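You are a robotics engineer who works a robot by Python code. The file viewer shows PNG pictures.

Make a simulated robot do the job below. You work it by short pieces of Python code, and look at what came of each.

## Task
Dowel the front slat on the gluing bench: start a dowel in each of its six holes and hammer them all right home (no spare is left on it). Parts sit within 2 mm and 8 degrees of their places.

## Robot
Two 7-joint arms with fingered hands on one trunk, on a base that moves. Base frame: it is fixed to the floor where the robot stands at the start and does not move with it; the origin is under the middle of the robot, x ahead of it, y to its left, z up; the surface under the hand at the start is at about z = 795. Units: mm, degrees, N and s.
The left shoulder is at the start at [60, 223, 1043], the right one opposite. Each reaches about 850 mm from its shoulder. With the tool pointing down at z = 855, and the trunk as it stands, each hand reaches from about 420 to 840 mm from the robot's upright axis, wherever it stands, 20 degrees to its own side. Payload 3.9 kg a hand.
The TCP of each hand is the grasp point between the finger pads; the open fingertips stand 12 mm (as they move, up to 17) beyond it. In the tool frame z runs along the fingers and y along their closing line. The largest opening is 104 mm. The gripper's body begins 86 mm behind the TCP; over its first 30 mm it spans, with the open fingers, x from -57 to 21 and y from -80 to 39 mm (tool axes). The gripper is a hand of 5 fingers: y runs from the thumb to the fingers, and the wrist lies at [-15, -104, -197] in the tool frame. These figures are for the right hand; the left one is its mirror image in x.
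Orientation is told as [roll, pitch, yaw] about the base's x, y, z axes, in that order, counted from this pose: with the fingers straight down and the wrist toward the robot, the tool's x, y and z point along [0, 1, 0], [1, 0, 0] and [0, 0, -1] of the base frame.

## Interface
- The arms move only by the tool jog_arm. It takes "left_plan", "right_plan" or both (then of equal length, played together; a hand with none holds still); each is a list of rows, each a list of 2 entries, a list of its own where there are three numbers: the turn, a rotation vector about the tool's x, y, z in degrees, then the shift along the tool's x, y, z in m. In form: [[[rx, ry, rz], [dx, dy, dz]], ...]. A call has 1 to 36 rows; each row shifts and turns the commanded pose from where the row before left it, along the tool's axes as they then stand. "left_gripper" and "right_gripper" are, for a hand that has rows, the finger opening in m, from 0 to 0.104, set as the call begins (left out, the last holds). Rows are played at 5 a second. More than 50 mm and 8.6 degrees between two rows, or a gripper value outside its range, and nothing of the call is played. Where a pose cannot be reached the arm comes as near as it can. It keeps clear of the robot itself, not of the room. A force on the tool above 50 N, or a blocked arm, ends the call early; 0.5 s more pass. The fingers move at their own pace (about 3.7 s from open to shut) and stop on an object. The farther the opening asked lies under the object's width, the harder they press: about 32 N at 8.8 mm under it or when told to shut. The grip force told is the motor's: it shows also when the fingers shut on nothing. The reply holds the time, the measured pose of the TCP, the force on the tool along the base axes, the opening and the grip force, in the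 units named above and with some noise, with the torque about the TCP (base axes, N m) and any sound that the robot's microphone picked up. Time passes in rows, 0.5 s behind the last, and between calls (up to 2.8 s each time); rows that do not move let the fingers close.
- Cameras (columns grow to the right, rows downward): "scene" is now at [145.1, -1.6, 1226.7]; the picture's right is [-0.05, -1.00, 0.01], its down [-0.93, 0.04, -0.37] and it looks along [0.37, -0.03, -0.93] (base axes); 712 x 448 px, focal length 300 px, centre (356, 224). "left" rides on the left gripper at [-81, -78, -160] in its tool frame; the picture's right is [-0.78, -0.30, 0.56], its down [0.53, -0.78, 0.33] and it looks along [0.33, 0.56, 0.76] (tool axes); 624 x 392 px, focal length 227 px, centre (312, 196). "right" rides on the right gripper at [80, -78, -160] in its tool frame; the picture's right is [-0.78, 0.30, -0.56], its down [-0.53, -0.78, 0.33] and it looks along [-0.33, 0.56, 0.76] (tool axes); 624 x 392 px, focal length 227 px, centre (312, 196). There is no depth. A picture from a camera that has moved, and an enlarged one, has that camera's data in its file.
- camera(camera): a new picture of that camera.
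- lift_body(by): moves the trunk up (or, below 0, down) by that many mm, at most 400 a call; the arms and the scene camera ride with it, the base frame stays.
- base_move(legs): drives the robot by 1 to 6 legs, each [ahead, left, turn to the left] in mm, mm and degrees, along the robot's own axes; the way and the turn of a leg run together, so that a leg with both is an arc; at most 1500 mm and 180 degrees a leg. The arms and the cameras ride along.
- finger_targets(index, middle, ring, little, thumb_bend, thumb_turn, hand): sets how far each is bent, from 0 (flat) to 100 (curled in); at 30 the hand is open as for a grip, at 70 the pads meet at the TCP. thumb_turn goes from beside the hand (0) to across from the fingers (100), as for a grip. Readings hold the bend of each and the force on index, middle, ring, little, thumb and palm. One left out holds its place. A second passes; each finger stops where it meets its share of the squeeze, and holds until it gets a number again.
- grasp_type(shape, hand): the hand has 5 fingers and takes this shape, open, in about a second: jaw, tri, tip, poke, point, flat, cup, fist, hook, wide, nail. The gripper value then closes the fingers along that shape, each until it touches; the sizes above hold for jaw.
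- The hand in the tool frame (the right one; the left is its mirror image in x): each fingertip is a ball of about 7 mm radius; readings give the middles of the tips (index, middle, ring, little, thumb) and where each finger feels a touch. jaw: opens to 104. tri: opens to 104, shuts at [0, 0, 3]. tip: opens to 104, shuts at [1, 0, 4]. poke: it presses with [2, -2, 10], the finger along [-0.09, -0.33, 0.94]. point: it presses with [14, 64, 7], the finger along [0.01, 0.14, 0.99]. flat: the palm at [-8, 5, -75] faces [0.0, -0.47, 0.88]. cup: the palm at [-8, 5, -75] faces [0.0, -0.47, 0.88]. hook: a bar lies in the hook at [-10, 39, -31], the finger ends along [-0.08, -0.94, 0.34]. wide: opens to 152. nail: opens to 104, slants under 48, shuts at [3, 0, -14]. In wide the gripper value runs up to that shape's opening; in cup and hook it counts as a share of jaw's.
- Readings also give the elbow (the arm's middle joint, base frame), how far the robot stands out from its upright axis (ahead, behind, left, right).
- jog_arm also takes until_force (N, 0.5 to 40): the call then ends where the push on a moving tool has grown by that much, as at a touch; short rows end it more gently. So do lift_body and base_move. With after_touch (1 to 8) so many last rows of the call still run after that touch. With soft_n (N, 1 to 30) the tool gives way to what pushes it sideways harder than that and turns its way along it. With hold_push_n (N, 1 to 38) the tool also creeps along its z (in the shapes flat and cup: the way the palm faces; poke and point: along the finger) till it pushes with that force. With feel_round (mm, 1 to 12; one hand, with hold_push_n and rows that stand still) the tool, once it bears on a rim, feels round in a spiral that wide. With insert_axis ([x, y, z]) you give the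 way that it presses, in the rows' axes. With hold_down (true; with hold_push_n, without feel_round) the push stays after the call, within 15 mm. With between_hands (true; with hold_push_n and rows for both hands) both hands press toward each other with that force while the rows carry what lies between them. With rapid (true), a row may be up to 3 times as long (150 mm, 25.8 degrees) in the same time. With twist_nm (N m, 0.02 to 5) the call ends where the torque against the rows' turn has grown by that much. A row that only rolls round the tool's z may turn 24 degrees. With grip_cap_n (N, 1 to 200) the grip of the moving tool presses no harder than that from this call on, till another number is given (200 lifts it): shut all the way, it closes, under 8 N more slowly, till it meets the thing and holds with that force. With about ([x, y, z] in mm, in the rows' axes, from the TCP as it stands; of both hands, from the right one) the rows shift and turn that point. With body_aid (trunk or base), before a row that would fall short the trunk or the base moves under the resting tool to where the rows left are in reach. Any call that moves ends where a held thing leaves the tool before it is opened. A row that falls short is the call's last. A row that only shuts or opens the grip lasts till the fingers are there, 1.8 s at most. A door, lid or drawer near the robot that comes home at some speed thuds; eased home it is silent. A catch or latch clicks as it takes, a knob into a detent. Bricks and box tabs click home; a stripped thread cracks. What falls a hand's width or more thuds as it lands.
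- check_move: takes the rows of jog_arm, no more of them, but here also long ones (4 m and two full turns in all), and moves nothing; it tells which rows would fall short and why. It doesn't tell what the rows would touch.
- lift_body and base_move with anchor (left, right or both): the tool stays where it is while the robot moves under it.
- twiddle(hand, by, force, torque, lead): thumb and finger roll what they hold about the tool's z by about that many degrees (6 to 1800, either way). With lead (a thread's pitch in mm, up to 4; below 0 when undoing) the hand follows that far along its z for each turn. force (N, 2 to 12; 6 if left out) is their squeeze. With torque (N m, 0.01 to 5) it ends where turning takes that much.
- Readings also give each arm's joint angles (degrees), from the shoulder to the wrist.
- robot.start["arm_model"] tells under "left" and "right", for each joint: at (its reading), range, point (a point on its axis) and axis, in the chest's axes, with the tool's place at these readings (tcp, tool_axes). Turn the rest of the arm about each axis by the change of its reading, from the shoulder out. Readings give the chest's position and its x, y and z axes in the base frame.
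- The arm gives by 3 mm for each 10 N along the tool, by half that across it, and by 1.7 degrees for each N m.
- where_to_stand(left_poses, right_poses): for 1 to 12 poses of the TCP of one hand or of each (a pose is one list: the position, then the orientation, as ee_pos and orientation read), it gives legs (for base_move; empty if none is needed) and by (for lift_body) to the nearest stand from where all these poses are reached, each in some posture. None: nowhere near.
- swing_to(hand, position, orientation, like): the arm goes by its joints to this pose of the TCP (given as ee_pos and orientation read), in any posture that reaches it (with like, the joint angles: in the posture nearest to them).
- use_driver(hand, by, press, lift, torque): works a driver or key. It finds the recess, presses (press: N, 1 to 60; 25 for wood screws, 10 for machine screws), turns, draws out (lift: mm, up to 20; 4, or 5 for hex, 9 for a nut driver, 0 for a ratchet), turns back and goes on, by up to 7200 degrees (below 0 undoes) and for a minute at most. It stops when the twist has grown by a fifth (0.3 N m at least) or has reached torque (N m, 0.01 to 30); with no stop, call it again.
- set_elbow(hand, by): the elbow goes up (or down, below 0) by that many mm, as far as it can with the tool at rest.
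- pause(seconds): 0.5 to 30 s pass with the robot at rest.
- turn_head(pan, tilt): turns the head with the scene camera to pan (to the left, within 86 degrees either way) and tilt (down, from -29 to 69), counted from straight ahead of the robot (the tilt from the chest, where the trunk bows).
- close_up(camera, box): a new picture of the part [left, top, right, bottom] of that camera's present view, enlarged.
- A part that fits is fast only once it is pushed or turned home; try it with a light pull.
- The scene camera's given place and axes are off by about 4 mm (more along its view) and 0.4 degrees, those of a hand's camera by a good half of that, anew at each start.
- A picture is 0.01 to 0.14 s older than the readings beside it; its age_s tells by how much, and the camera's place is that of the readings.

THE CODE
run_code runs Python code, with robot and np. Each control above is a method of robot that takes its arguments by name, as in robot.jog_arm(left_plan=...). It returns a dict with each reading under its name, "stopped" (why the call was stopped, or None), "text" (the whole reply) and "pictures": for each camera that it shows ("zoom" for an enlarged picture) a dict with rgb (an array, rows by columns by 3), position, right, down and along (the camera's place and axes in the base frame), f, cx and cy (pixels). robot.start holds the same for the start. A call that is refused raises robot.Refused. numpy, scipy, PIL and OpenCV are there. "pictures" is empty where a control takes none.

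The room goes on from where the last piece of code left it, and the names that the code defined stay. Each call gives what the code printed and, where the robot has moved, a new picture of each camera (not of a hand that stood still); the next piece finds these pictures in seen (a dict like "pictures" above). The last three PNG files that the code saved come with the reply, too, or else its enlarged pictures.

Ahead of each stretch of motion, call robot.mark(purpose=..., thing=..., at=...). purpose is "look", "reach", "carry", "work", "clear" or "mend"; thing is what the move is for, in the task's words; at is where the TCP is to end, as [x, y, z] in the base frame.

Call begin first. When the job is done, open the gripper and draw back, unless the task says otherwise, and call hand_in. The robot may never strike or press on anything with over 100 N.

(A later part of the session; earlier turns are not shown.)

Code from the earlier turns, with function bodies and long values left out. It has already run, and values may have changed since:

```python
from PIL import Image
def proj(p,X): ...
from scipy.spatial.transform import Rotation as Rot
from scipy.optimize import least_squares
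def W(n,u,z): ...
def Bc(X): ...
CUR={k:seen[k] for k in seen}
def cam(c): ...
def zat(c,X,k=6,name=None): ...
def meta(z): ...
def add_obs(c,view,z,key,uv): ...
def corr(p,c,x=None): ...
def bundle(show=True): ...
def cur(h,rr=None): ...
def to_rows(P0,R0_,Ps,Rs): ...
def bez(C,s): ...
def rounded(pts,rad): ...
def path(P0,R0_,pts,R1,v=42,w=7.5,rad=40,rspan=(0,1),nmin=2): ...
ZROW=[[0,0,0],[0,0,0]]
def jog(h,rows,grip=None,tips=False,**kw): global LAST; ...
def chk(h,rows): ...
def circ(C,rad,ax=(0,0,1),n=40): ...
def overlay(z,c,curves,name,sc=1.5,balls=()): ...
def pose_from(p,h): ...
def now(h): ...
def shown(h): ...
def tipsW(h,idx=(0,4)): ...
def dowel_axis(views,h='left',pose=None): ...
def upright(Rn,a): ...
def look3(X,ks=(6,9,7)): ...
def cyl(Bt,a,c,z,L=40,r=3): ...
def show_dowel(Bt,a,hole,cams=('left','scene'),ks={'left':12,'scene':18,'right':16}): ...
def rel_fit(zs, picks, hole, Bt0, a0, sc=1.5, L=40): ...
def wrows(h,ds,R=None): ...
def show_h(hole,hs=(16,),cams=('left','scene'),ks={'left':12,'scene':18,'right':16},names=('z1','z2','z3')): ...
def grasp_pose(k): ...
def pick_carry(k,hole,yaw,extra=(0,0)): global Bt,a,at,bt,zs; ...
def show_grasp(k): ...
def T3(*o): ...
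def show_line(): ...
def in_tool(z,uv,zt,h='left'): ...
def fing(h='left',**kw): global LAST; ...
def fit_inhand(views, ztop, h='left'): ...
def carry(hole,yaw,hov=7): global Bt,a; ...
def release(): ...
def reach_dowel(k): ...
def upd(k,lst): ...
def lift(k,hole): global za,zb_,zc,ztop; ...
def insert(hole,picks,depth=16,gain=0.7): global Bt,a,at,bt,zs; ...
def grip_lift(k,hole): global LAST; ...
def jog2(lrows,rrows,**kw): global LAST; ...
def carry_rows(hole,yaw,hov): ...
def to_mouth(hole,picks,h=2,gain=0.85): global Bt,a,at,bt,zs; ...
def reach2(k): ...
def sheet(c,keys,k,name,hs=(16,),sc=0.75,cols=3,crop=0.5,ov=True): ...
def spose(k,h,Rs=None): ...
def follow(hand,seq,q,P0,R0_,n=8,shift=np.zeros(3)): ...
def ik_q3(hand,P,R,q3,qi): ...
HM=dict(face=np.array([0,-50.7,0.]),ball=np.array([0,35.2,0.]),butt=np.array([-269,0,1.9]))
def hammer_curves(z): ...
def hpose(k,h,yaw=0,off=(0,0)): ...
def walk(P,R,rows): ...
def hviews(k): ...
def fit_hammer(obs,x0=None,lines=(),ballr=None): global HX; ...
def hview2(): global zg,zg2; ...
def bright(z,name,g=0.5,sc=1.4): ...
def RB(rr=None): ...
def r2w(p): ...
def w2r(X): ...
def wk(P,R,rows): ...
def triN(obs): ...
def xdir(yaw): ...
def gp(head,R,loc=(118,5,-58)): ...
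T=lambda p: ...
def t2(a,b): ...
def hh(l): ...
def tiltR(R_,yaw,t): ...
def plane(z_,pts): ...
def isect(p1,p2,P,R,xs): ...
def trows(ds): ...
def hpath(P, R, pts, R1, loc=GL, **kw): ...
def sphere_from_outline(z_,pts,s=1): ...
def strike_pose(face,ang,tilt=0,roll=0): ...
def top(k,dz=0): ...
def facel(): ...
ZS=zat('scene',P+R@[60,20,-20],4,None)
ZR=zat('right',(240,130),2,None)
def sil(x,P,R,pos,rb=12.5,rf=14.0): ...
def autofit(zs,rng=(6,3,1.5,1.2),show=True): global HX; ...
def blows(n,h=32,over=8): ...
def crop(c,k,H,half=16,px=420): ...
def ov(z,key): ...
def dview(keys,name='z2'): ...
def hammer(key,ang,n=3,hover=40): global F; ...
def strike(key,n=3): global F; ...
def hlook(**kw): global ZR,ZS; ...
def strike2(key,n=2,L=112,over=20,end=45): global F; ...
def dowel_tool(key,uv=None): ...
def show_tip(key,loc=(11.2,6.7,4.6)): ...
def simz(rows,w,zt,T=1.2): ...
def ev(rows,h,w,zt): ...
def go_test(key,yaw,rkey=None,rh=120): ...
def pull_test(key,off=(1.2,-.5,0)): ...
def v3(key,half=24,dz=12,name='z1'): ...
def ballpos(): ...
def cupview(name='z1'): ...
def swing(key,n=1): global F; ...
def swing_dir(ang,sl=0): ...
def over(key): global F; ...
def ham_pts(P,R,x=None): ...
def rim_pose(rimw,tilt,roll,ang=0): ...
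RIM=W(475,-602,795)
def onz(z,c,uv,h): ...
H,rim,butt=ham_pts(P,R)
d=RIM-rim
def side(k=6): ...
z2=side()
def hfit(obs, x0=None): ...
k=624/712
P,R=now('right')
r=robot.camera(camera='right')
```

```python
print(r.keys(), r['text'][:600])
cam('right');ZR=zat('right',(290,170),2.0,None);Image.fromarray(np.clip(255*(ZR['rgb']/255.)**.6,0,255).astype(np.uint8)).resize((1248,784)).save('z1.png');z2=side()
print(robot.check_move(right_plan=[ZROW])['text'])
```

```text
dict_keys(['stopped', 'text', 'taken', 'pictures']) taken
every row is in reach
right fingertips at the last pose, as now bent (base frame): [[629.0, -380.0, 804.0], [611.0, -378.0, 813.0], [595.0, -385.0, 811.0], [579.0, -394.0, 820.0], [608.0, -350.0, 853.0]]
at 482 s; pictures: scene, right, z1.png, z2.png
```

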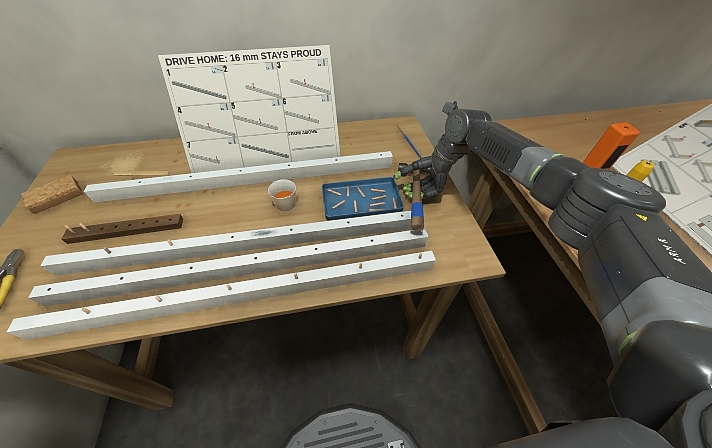

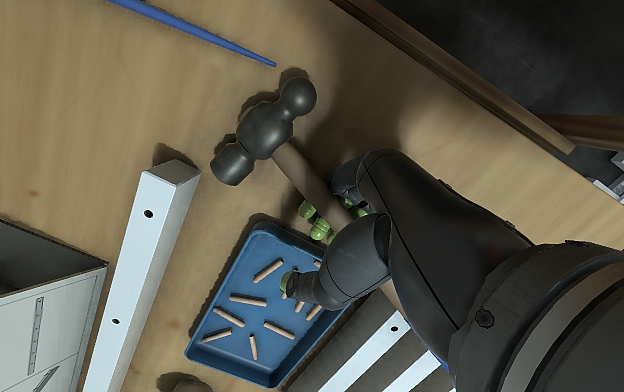

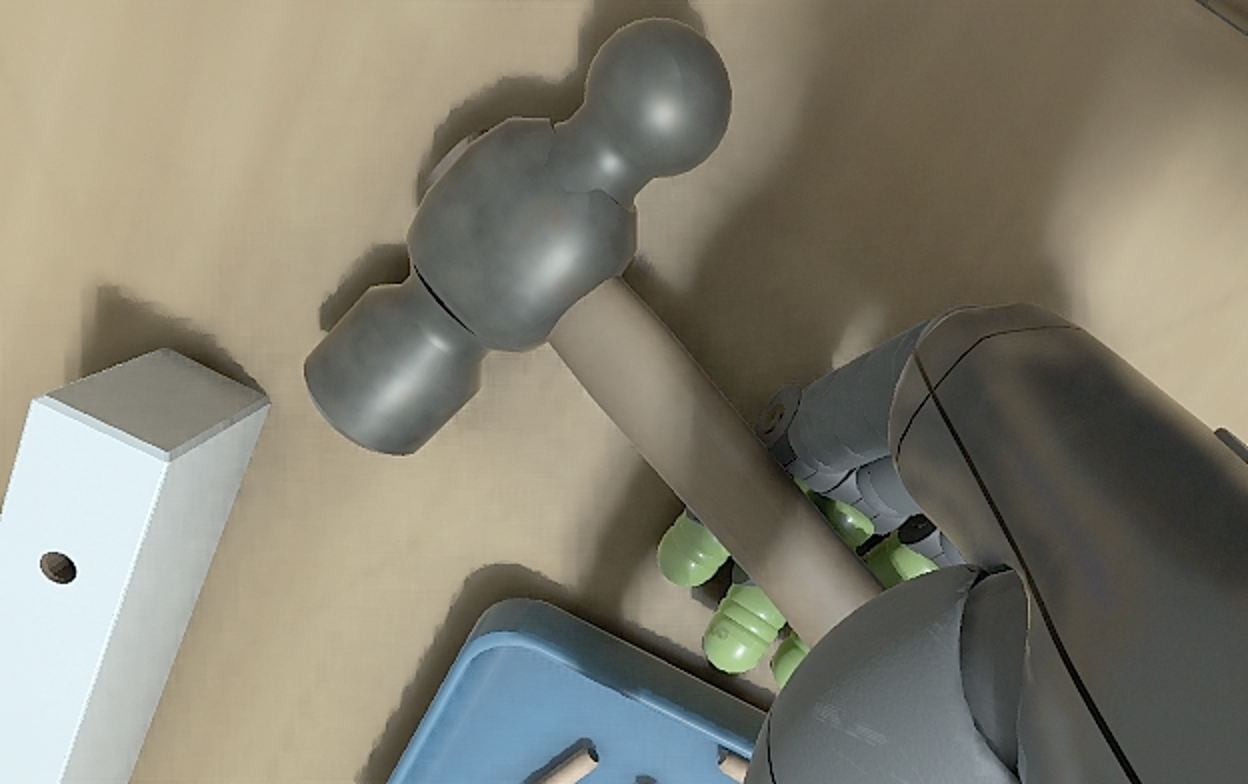

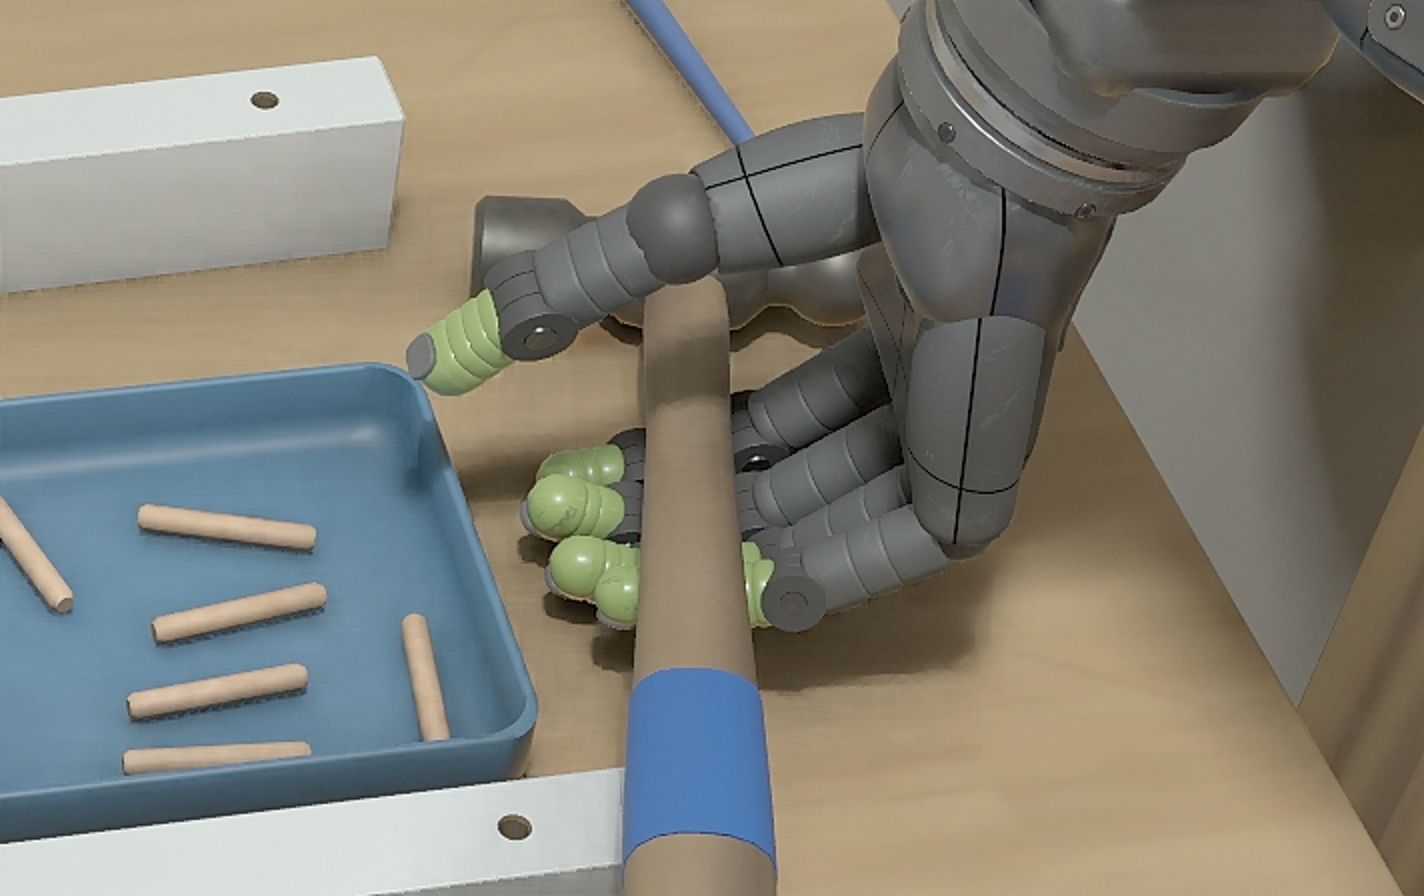

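```python
zb=zat('scene',(418,222),8,None);Image.fromarray(np.clip(255*(zb['rgb']/255.)**.7,0,255).astype(np.uint8)).resize((1424,896)).save('z1.png')
cam('left');print(proj(corr(CUR['left'],'left'),W(260,-550,860)))
```

```text
Traceback (most recent call last):
  File "code223", line 2, in <module>
    cam('left');print(proj(corr(CUR['left'],'left'),W(260,-550,860)))
                                                    ~^^^^^^^^^^^^^^
  File "code5", line 5, in W
    def W(n,u,z): return n*nb+u*ub+z*zb
                                   ~^~~
TypeError: unsupported operand type(s) for *: 'int' and 'dict'
at 482 s; pictures: z1.png
```

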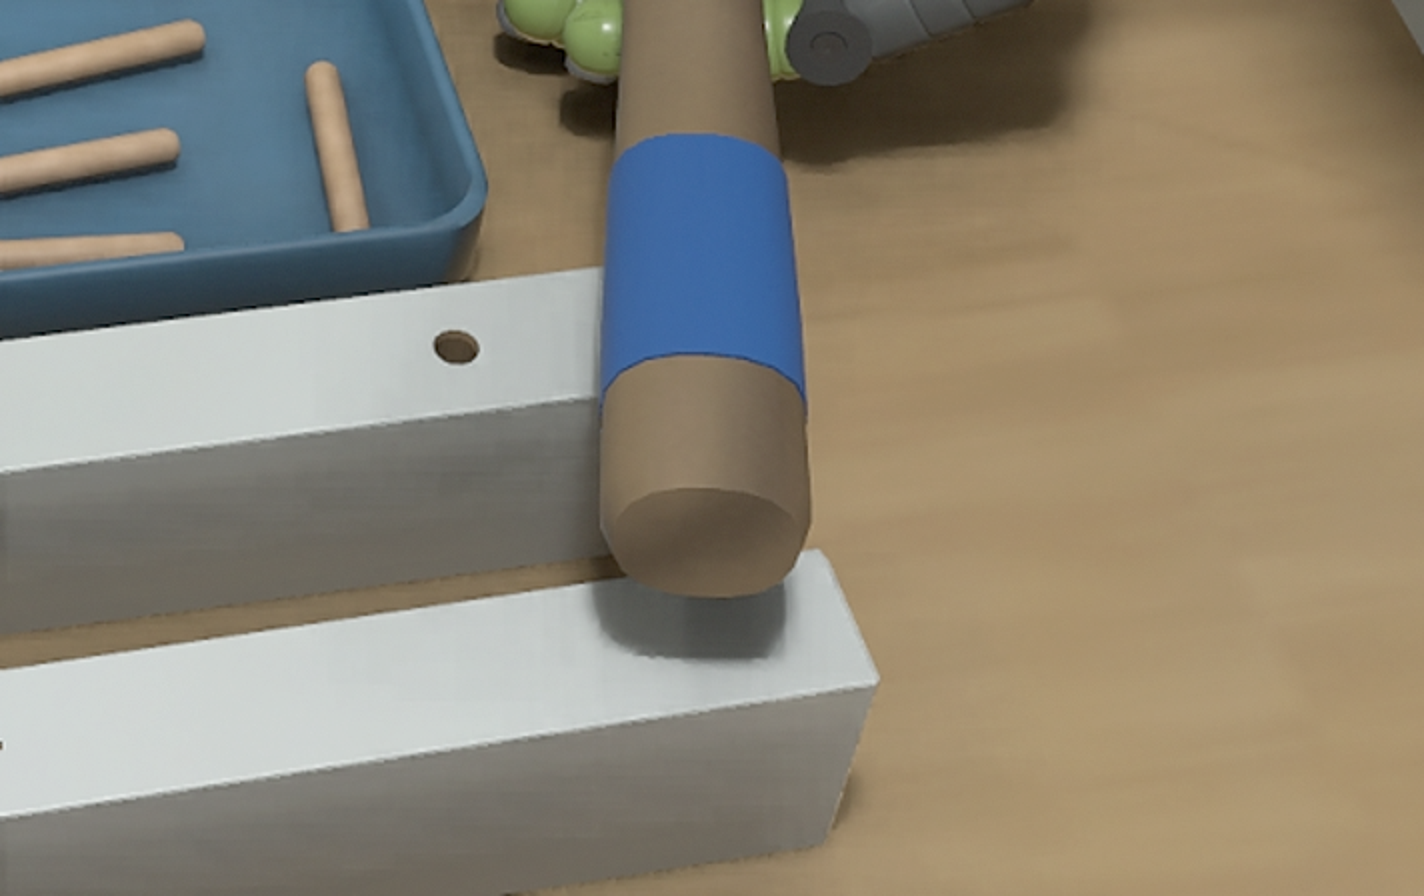

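```python
ZBUTT=zb;zb=np.array([0,0,1.])
H,Rw=hfit([(ZR,'right','ball',(658/2,97/2)),(ZR,'right','face',(358/2,412/2)),(ZBUTT,'scene','butt',(706/2,542/2)),(z2,'scene','face',(478/2,255/2))])
print([Bc(H-s*Rw[:,0]).round().tolist() for s in (60,80,100,120,190,269)])
for p in [[629.0, -380.0, 804.0], [611.0, -378.0, 813.0], [595.0, -385.0, 811.0], [579.0, -394.0, 820.0], [608.0, -350.0, 853.0]]: print(Bc(np.array(p)))
```

```text
[ 506.25 -632.05  815.9   -19.72  -11.43   83.42] [-0.42  1.23  0.87 -1.34  0.18  0.01 -0.18 -1.06 -0.46] {'face': [522.0, -584.0, 810.0], 'ball': [495.0, -665.0, 820.0], 'butt': [258.0, -543.0, 867.0]}
[[451.0, -612.0, 828.0], [432.0, -606.0, 832.0], [414.0, -599.0, 836.0], [396.0, -592.0, 840.0], [331.0, -569.0, 854.0], [258.0, -543.0, 869.0]]
[ 445.96 -584.09  804.  ]
[ 429.95 -575.63  813.  ]
[ 412.5  -576.28  811.  ]
[ 394.31 -578.79  820.  ]
[ 437.42 -548.48  853.  ]
at 482 s; pictures: none, as the robot has not moved
```

```python
P,R=now('right');d=W(-18,-24,3)
robot.mark(purpose='carry',thing='hammer',at=(P+d).tolist())
jog('right',wrows('right',[W(-1,-1,2),W(-3,-2,1),W(-4,-4,0),W(-4,-5,0),W(-3,-5,0),W(-2,-4,0),W(-1,-3,0),[0,0,0]]),tips=True)
def both():
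    global ZR,ZS
    cam('right');ZR=zat('right',W(470,-630,815),2.0,None);Image.fromarray(np.clip(255*(ZR['rgb']/255.)**.6,0,255).astype(np.uint8)).resize((1248,784)).save('z1.png')
    cam('scene');ZS=zat('scene',W(350,-620,830),4,None);Image.fromarray(np.clip(255*(ZS['rgb']/255.)**.7,0,255).astype(np.uint8)).resize((1424,896)).save('z2.png')
both()
```

```text
t 483.9 stopped: None
  right B [ 420.52 -597.93  827.5 ] ori [ 12.4  53.7 -89.9] F [-1.49  0.59 -1.2 ] M [ 0.01 -0.03  0.  ] w 47.0 gf 0.4 q [71.4, 41.5, -74.9, 53.7, 91.2, -68.4, 107.2]
   tips [[3.6, 23.8, 4.1], [-10.4, 10.4, 2.7], [-26.8, 11.7, -0.1], [-39.6, 8.8, -11.0], [-2.5, -38.3, 3.0]] ff [0.0, 0.0, 0.0, 1.3, 0.0, 0.0] bend [57.0, 69.0, 67.0, 69.0, 54.0, 100.0]
  extra {'right_touch': [None, None, None, [-39.9, 7.3, -16.5], None], "right joints allow a turn about the tool's z of": [20.0, -70.0]}
at 484 s; pictures: scene, right, z1.png, z2.png
```

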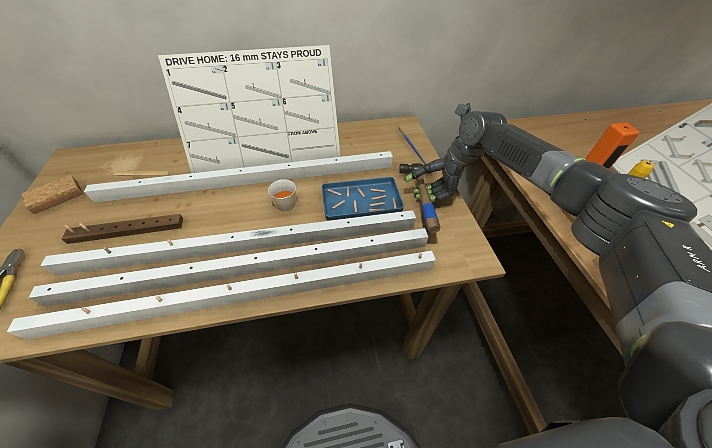

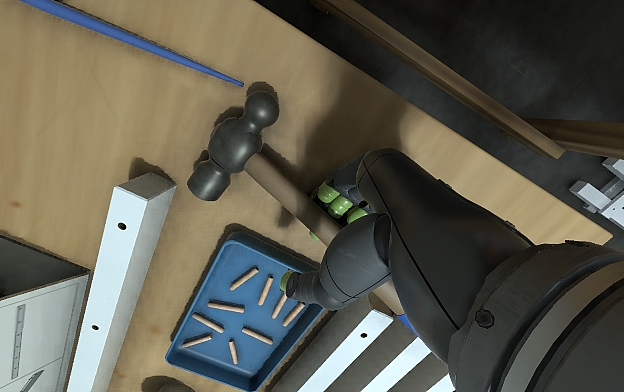

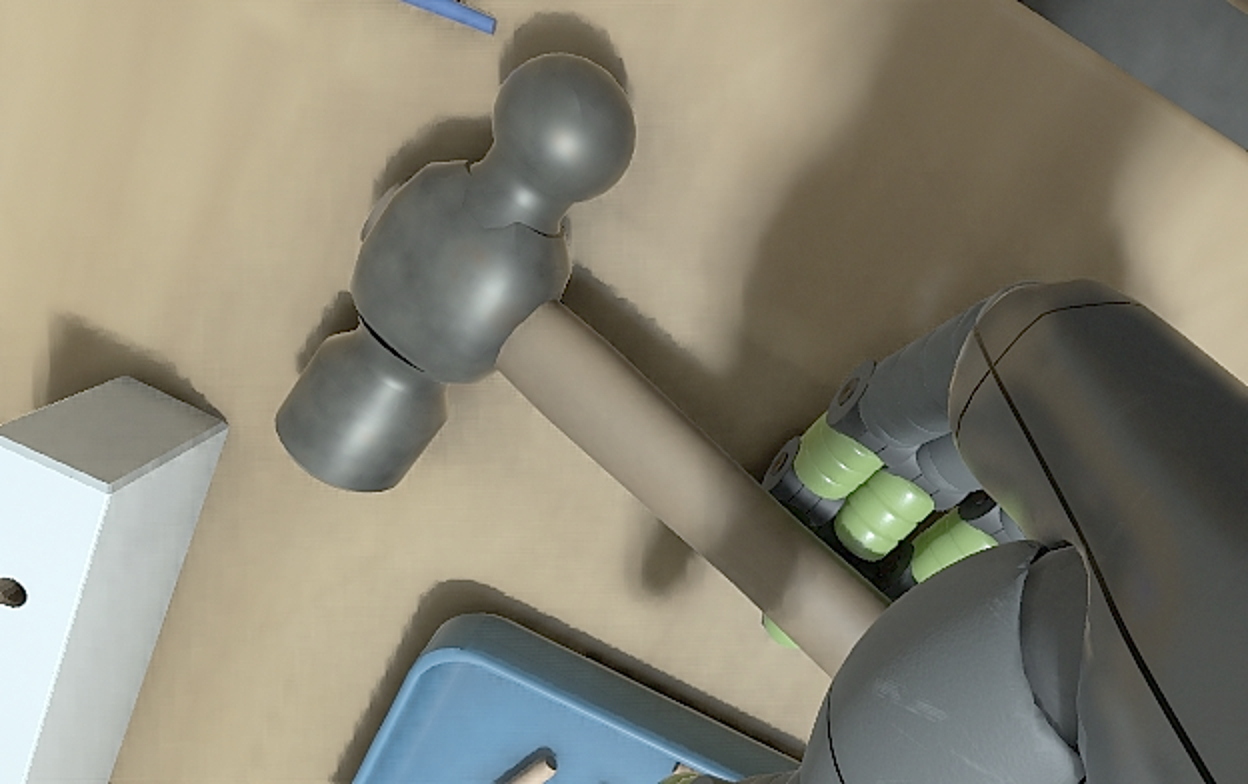

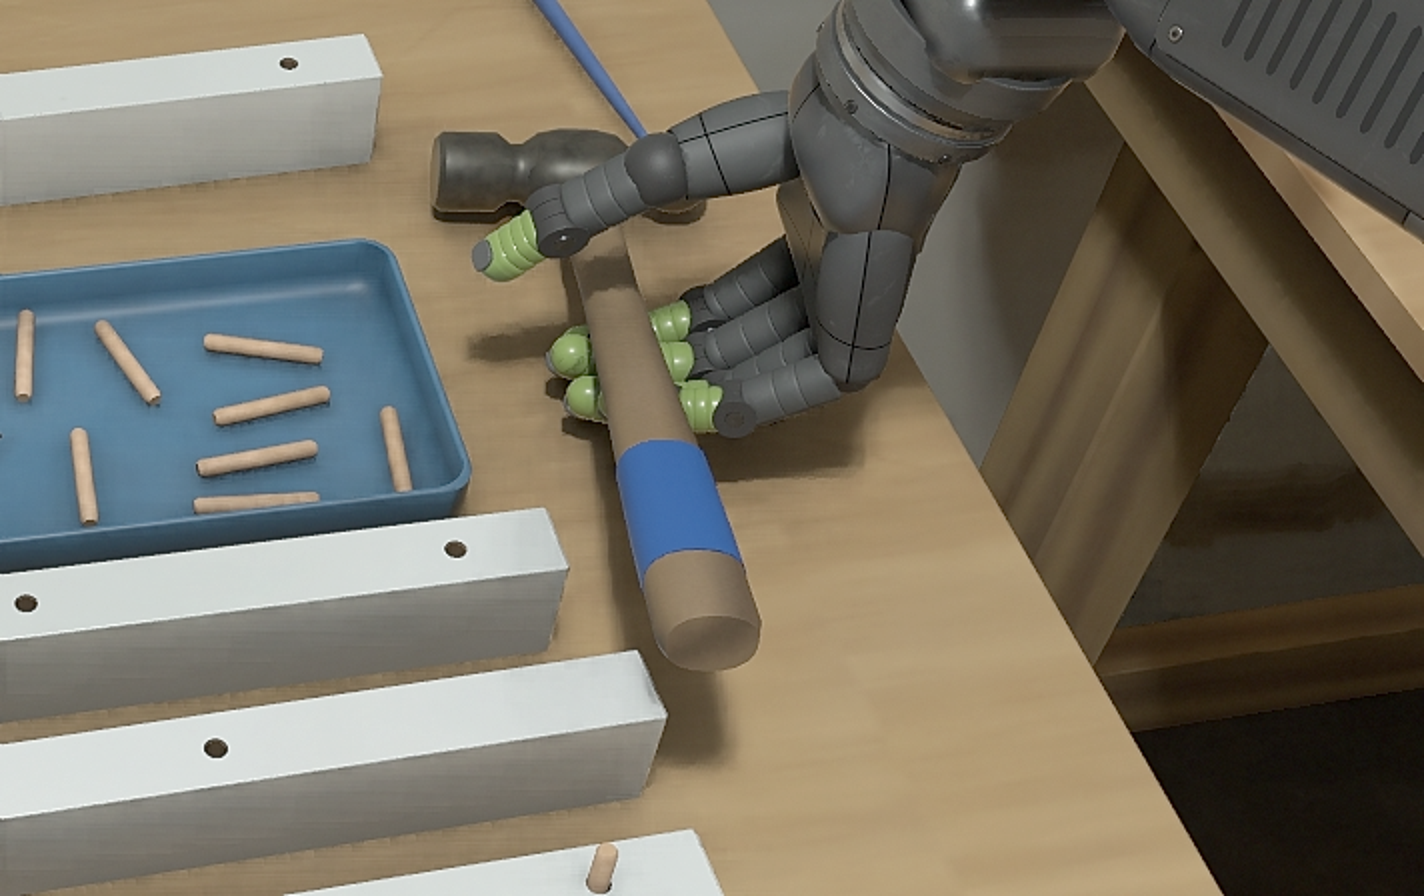

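```python
H,Rw=hfit([(ZR,'right','ball',(565/2,128/2)),(ZR,'right','face',(333/2,455/2)),(ZS,'scene','butt',(710/2,643/2)),(ZS,'scene','face',(437/2,172/2))])
P,R=now('right');d=W(-4,-34,0)
robot.mark(purpose='carry',thing='hammer',at=(P+d).tolist())
jog('right',path(P,R,[P+d],R,v=6),tips=True)
both()
```

```text
[ 506.3  -634.68  814.63  -12.79  -12.52   86.64] [-0.2   1.03 -0.09 -0.9   0.28  0.05  0.51 -0.28 -0.14] {'face': [517.0, -585.0, 812.0], 'ball': [499.0, -669.0, 817.0], 'butt': [250.0, -577.0, 871.0]}
t 487.1 stopped: None
  right B [ 416.43 -631.78  827.1 ] ori [ 12.4  53.7 -89.9] F [-0.37 -0.39 -2.8 ] M [ 0.02 -0.03 -0.02] w 47.2 gf 0.6 q [70.8, 43.1, -73.4, 50.4, 92.4, -69.5, 101.9]
   tips [[3.6, 23.8, 4.1], [-10.8, 10.7, 3.5], [-26.8, 11.7, -0.1], [-41.0, 15.5, -11.4], [-2.5, -38.3, 3.0]] ff [0.0, 1.6, 0.0, 0.0, 0.0, 0.0] bend [57.0, 68.0, 67.0, 66.0, 55.0, 100.0]
  extra {'right_touch': [None, [-8.4, 10.1, -3.3], None, None, None], "right joints allow a turn about the tool's z of": [20.0, -120.0]}
at 487 s; pictures: scene, right, z1.png, z2.png
```

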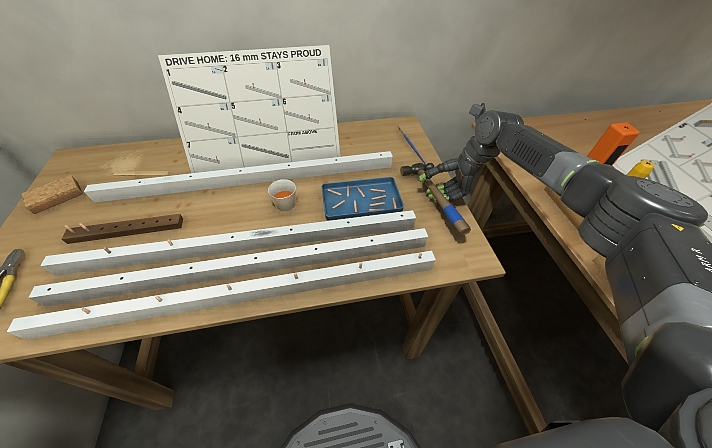

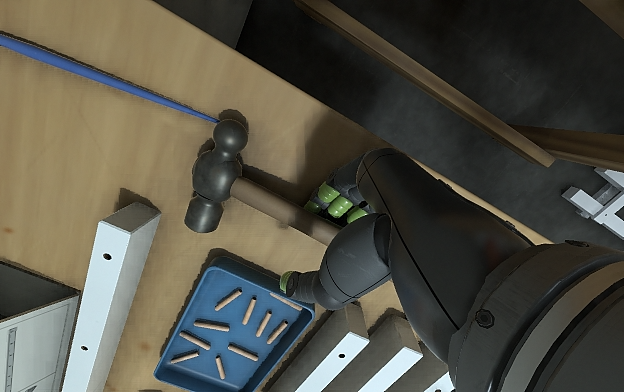

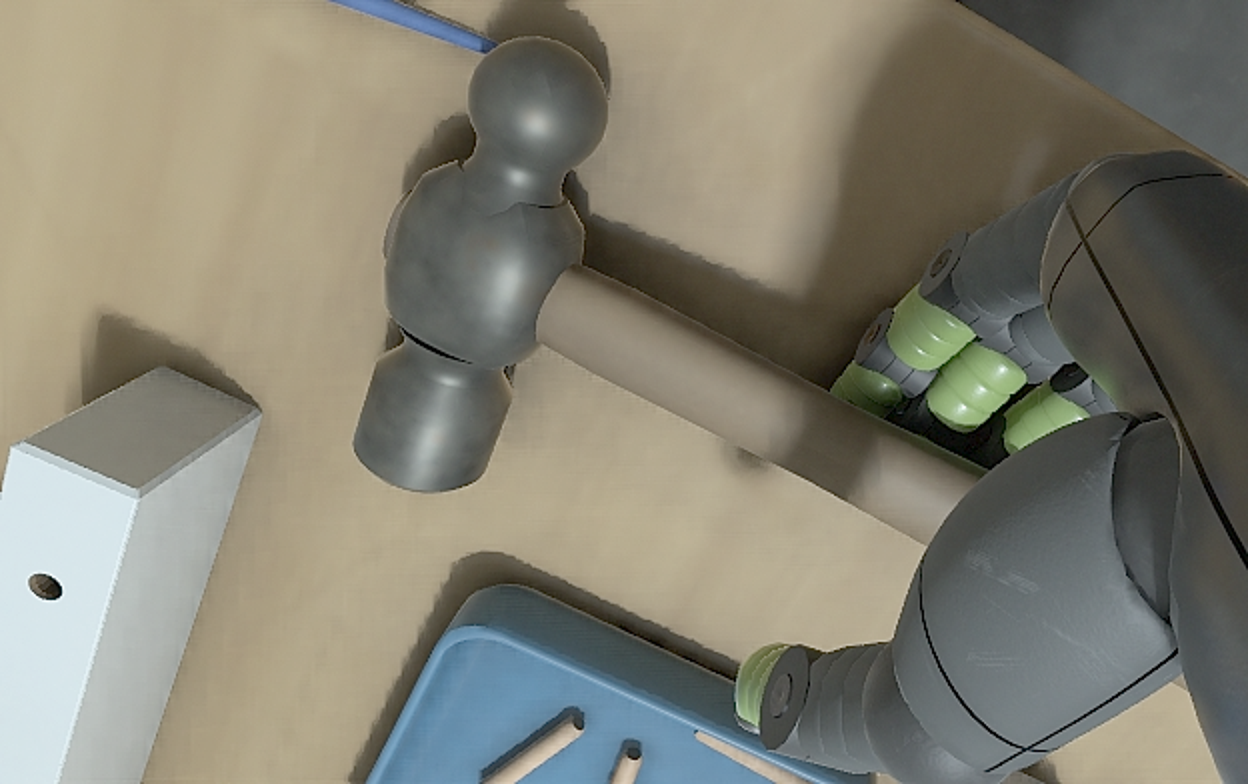

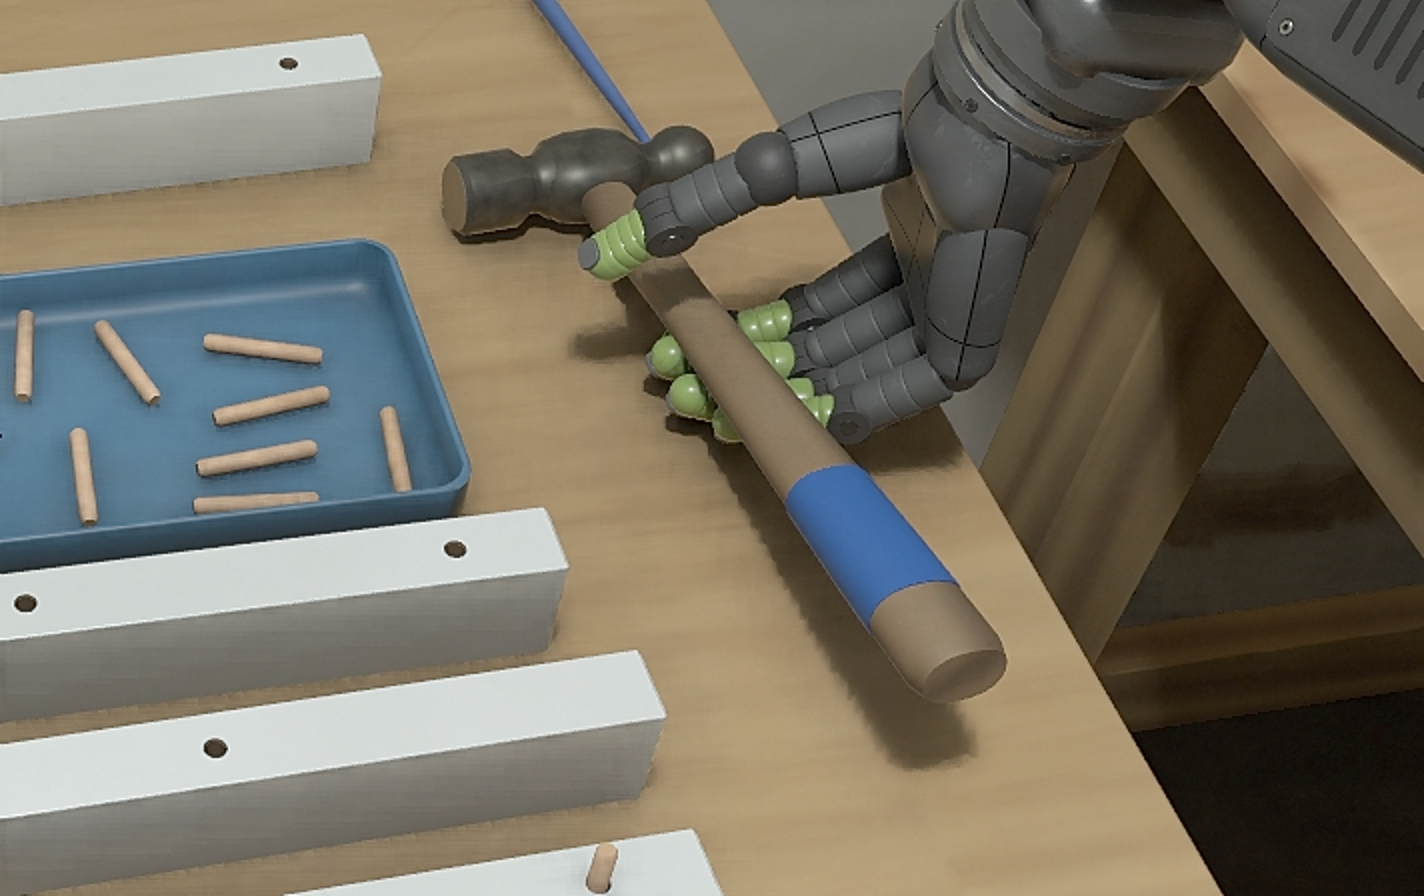

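```python
H,Rw=hfit([(ZR,'right','ball',(538/2,106/2)),(ZR,'right','face',(420/2,462/2)),(ZS,'scene','butt',(965/2,675/2)),(ZS,'scene','face',(454/2,198/2))])
P,R=now('right');hp=H-99*Rw[:,0];hl=R.T@(hp-P);print(Bc(hp),hl)
FP=np.array([[3.6,23.8,4.1],[-10.8,10.7,3.5],[-26.8,11.7,0],[-41,15.5,-11.4],[5,36,-11],[-11,27,-7],[-28,28,-10]])
Ps=[];Rs=[];N_=10
cl0=(P[2]+(FP@R[2]).min()-7)-795;print('clear',cl0)
for i in range(1,N_+1):
    a=.5-.5*np.cos(np.pi*i/N_);Ri=Rot.from_rotvec(-W(1,0,0)*np.radians(48*a)).as_matrix()@R
    Pi=hp+W(0,5*a,0)-Ri@hl;Pi[2]=795+cl0+(5-cl0)*a+7-(FP@Ri[2]).min();Ps.append(Pi);Rs.append(Ri)
    print(Bc(Pi).round(),Bc(Pi+Ri@hl).round(),Bc(Pi+Ri@np.array([-2.5,-38.3,3])).round())
rows=to_rows(P,R,Ps,Rs);c=robot.check_move(right_plan=rows)['text'];print(c)
```

```text
[ 505.04 -638.55  810.87    2.85   -9.37   89.85] [ 0.21  1.9  -1.44 -1.64  0.68  0.2   1.05  0.48  0.19] {'face': [503.0, -588.0, 811.0], 'ball': [507.0, -674.0, 811.0], 'butt': [240.0, -652.0, 853.0]}
[ 407.48 -643.4   826.98] [ -7.17   4.43 -10.22]
clear 1.5479221040025095
[ 417. -634.  825.] [ 407. -643.  827.] [ 415. -608.  853.]
[ 417. -634.  824.] [ 407. -643.  826.] [ 415. -606.  851.]
[ 417. -633.  823.] [ 407. -642.  826.] [ 415. -603.  847.]
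[ 417. -633.  822.] [ 407. -642.  826.] [ 415. -600.  842.]
[ 417. -633.  820.] [ 407. -641.  825.] [ 415. -598.  836.]
[ 417. -633.  818.] [ 407. -640.  824.] [ 415. -596.  829.]
[ 417. -633.  816.] [ 407. -639.  823.] [ 415. -595.  823.]
[ 417. -633.  814.] [ 407. -639.  822.] [ 415. -595.  818.]
[ 417. -633.  814.] [ 407. -639.  822.] [ 415. -595.  815.]
[ 417. -633.  814.] [ 407. -638.  822.] [ 415. -595.  814.]
every row is in reach
right fingertips at the last pose, as now bent (base frame): [[631.0, -455.0, 810.0], [614.0, -448.0, 808.0], [599.0, -455.0, 808.0], [586.0, -465.0, 815.0], [604.0, -400.0, 816.0]]
at 487 s; pictures: scene
```

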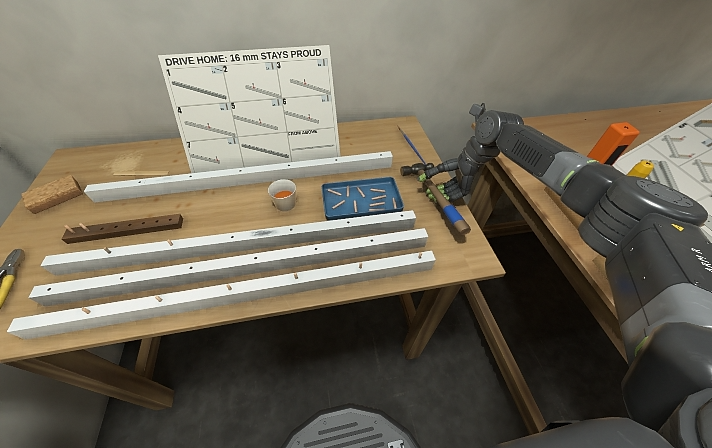

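```python
Ps=[p+[0,0,1.5*(1-i/(N_-1))] for i,p in enumerate(Ps)]
robot.mark(purpose='carry',thing='hammer',at=Ps[-1].tolist())
jog('right',to_rows(P,R,Ps,Rs),tips=True);both()
```

```text
t 489.7 stopped: None
  right B [ 417.11 -630.87  816.3 ] ori [ 12.6   5.5 -89.8] F [-0.24 -0.34 -0.7 ] M [ 0.02 -0.01 -0.01] w 47.3 gf 0.0 q [80.7, 32.4, -97.2, 63.5, 54.4, -84.0, 134.3]
   tips [[3.6, 23.8, 4.1], [-11.5, 11.1, 4.3], [-27.4, 13.4, 0.0], [-44.4, 12.9, -12.1], [-2.5, -38.3, 3.0]] ff [0.1, 0.0, 0.0, 0.0, 0.1, 0.1] bend [57.0, 67.0, 66.0, 66.0, 54.0, 100.0]
  extra {"right joints allow a turn about the tool's z of": [40.0, -180.0]}
at 490 s; pictures: scene, right, z1.png, z2.png
```

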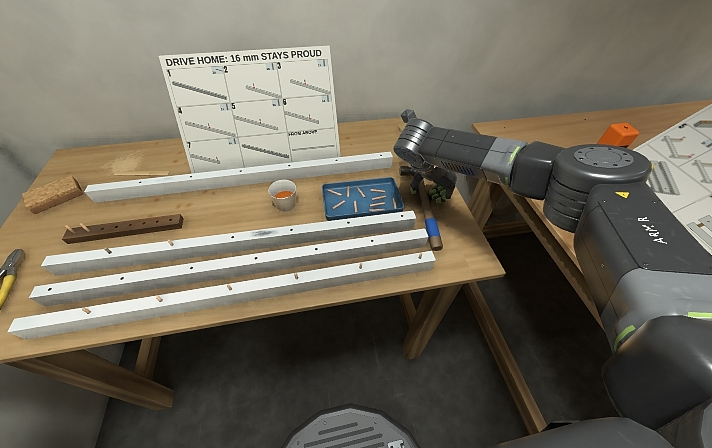

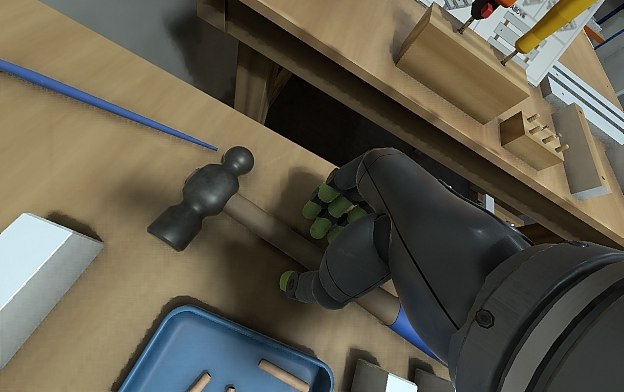

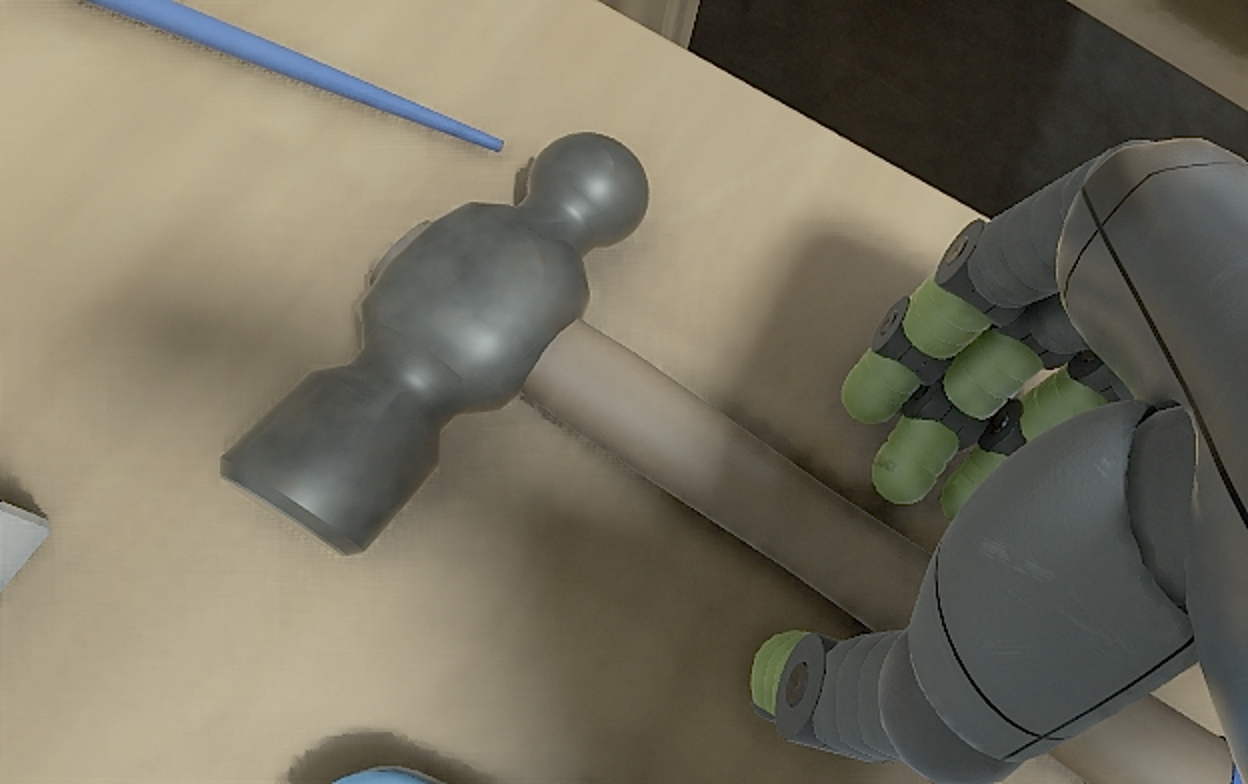

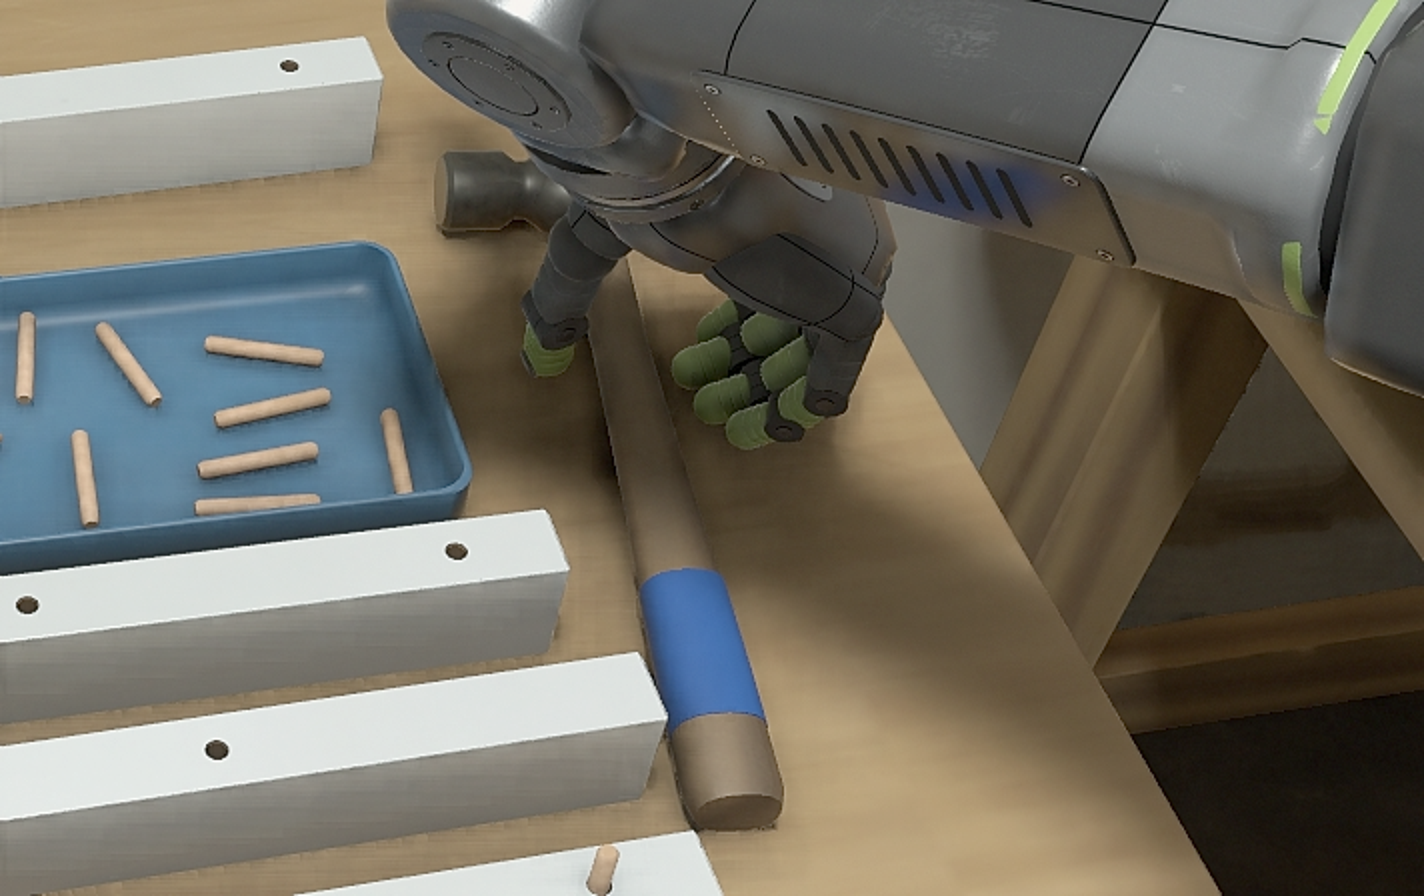

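```python
H,Rw=hfit([(ZR,'right','ball',(590/2,190/2)),(ZR,'right','face',(287/2,510/2)),(ZS,'scene','butt',(738/2,811/2)),(ZS,'scene','face',(441/2,194/2))],x0=[500,-636,809,-8,0,90])
P,R=now('right');tl=np.array([-2.5,-38.3,3]);T=Bc(P+R@tl);Hb=Bc(H);Bb=Bc(H+Rw@HM['butt'])
fr=(Hb[0]-T[0])/(Hb[0]-Bb[0]);u_now=Hb[1]+fr*(Bb[1]-Hb[1]);u_goal=Hb[1]+fr*(-653-Hb[1]);print(T,u_now,u_goal)
R1=Rot.from_rotvec(-W(1,0,0)*np.radians(6)).as_matrix()@R
Ta=W(T[0],u_now+22,809);Tb=W(T[0],u_goal+17.5,809)
print('finger clear',((Ta-R1@tl)[2]+(FP@R1[2]).min()-7)-795)
ss=[.4,.8,1];Ts=[W(*T)+(Ta-W(*T))*a for a in ss]+[Ta+(Tb-Ta)*a for a in (.18,.38,.58,.76,.9,1,1)]
Rs=[Rot.from_rotvec(-W(1,0,0)*np.radians(6*a)).as_matrix()@R for a in ss]+[R1]*7
rows=to_rows(P,R,[t-r@tl for t,r in zip(Ts,Rs)],Rs);c=robot.check_move(right_plan=rows)['text'];assert c.startswith('every row'),c
robot.mark(purpose='carry',thing='hammer',at=(Tb-R1@tl).tolist())
jog('right',rows,tips=True);both()
```

```text
[ 501.44 -635.16  808.32   -8.86   -0.42   89.94] [ 0.31  0.03 -0.71  0.22  0.13  0.05  1.09  0.49  0.19] {'face': [509.0, -585.0, 808.0], 'ball': [496.0, -670.0, 808.0], 'butt': [236.0, -594.0, 808.0]}
[ 413.39 -593.73  816.23] -621.4386635298732 -641.0704687985805
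finger clear 5.082843822219502
t 492.3 stopped: None
  right B [ 416.04 -660.86  813.  ] ori [ 12.4   0.  -89.8] F [-0.06  0.67  0.1 ] M [-0.01 -0.02  0.  ] w 52.3 gf 0.0 q [80.2, 32.6, -98.8, 61.9, 50.6, -84.7, 133.5]
   tips [[3.6, 23.8, 4.1], [-11.5, 11.1, 4.3], [-27.4, 13.4, 0.0], [-44.4, 13.9, -12.0], [-1.8, -43.8, 2.6]] ff [0.0, 0.0, 0.1, 0.0, 0.1, 0.0] bend [57.0, 67.0, 66.0, 66.0, 45.0, 100.0]
  extra {"right joints allow a turn about the tool's z of": [40.0, -180.0]}
at 492 s; pictures: scene, right, z1.png, z2.png
```

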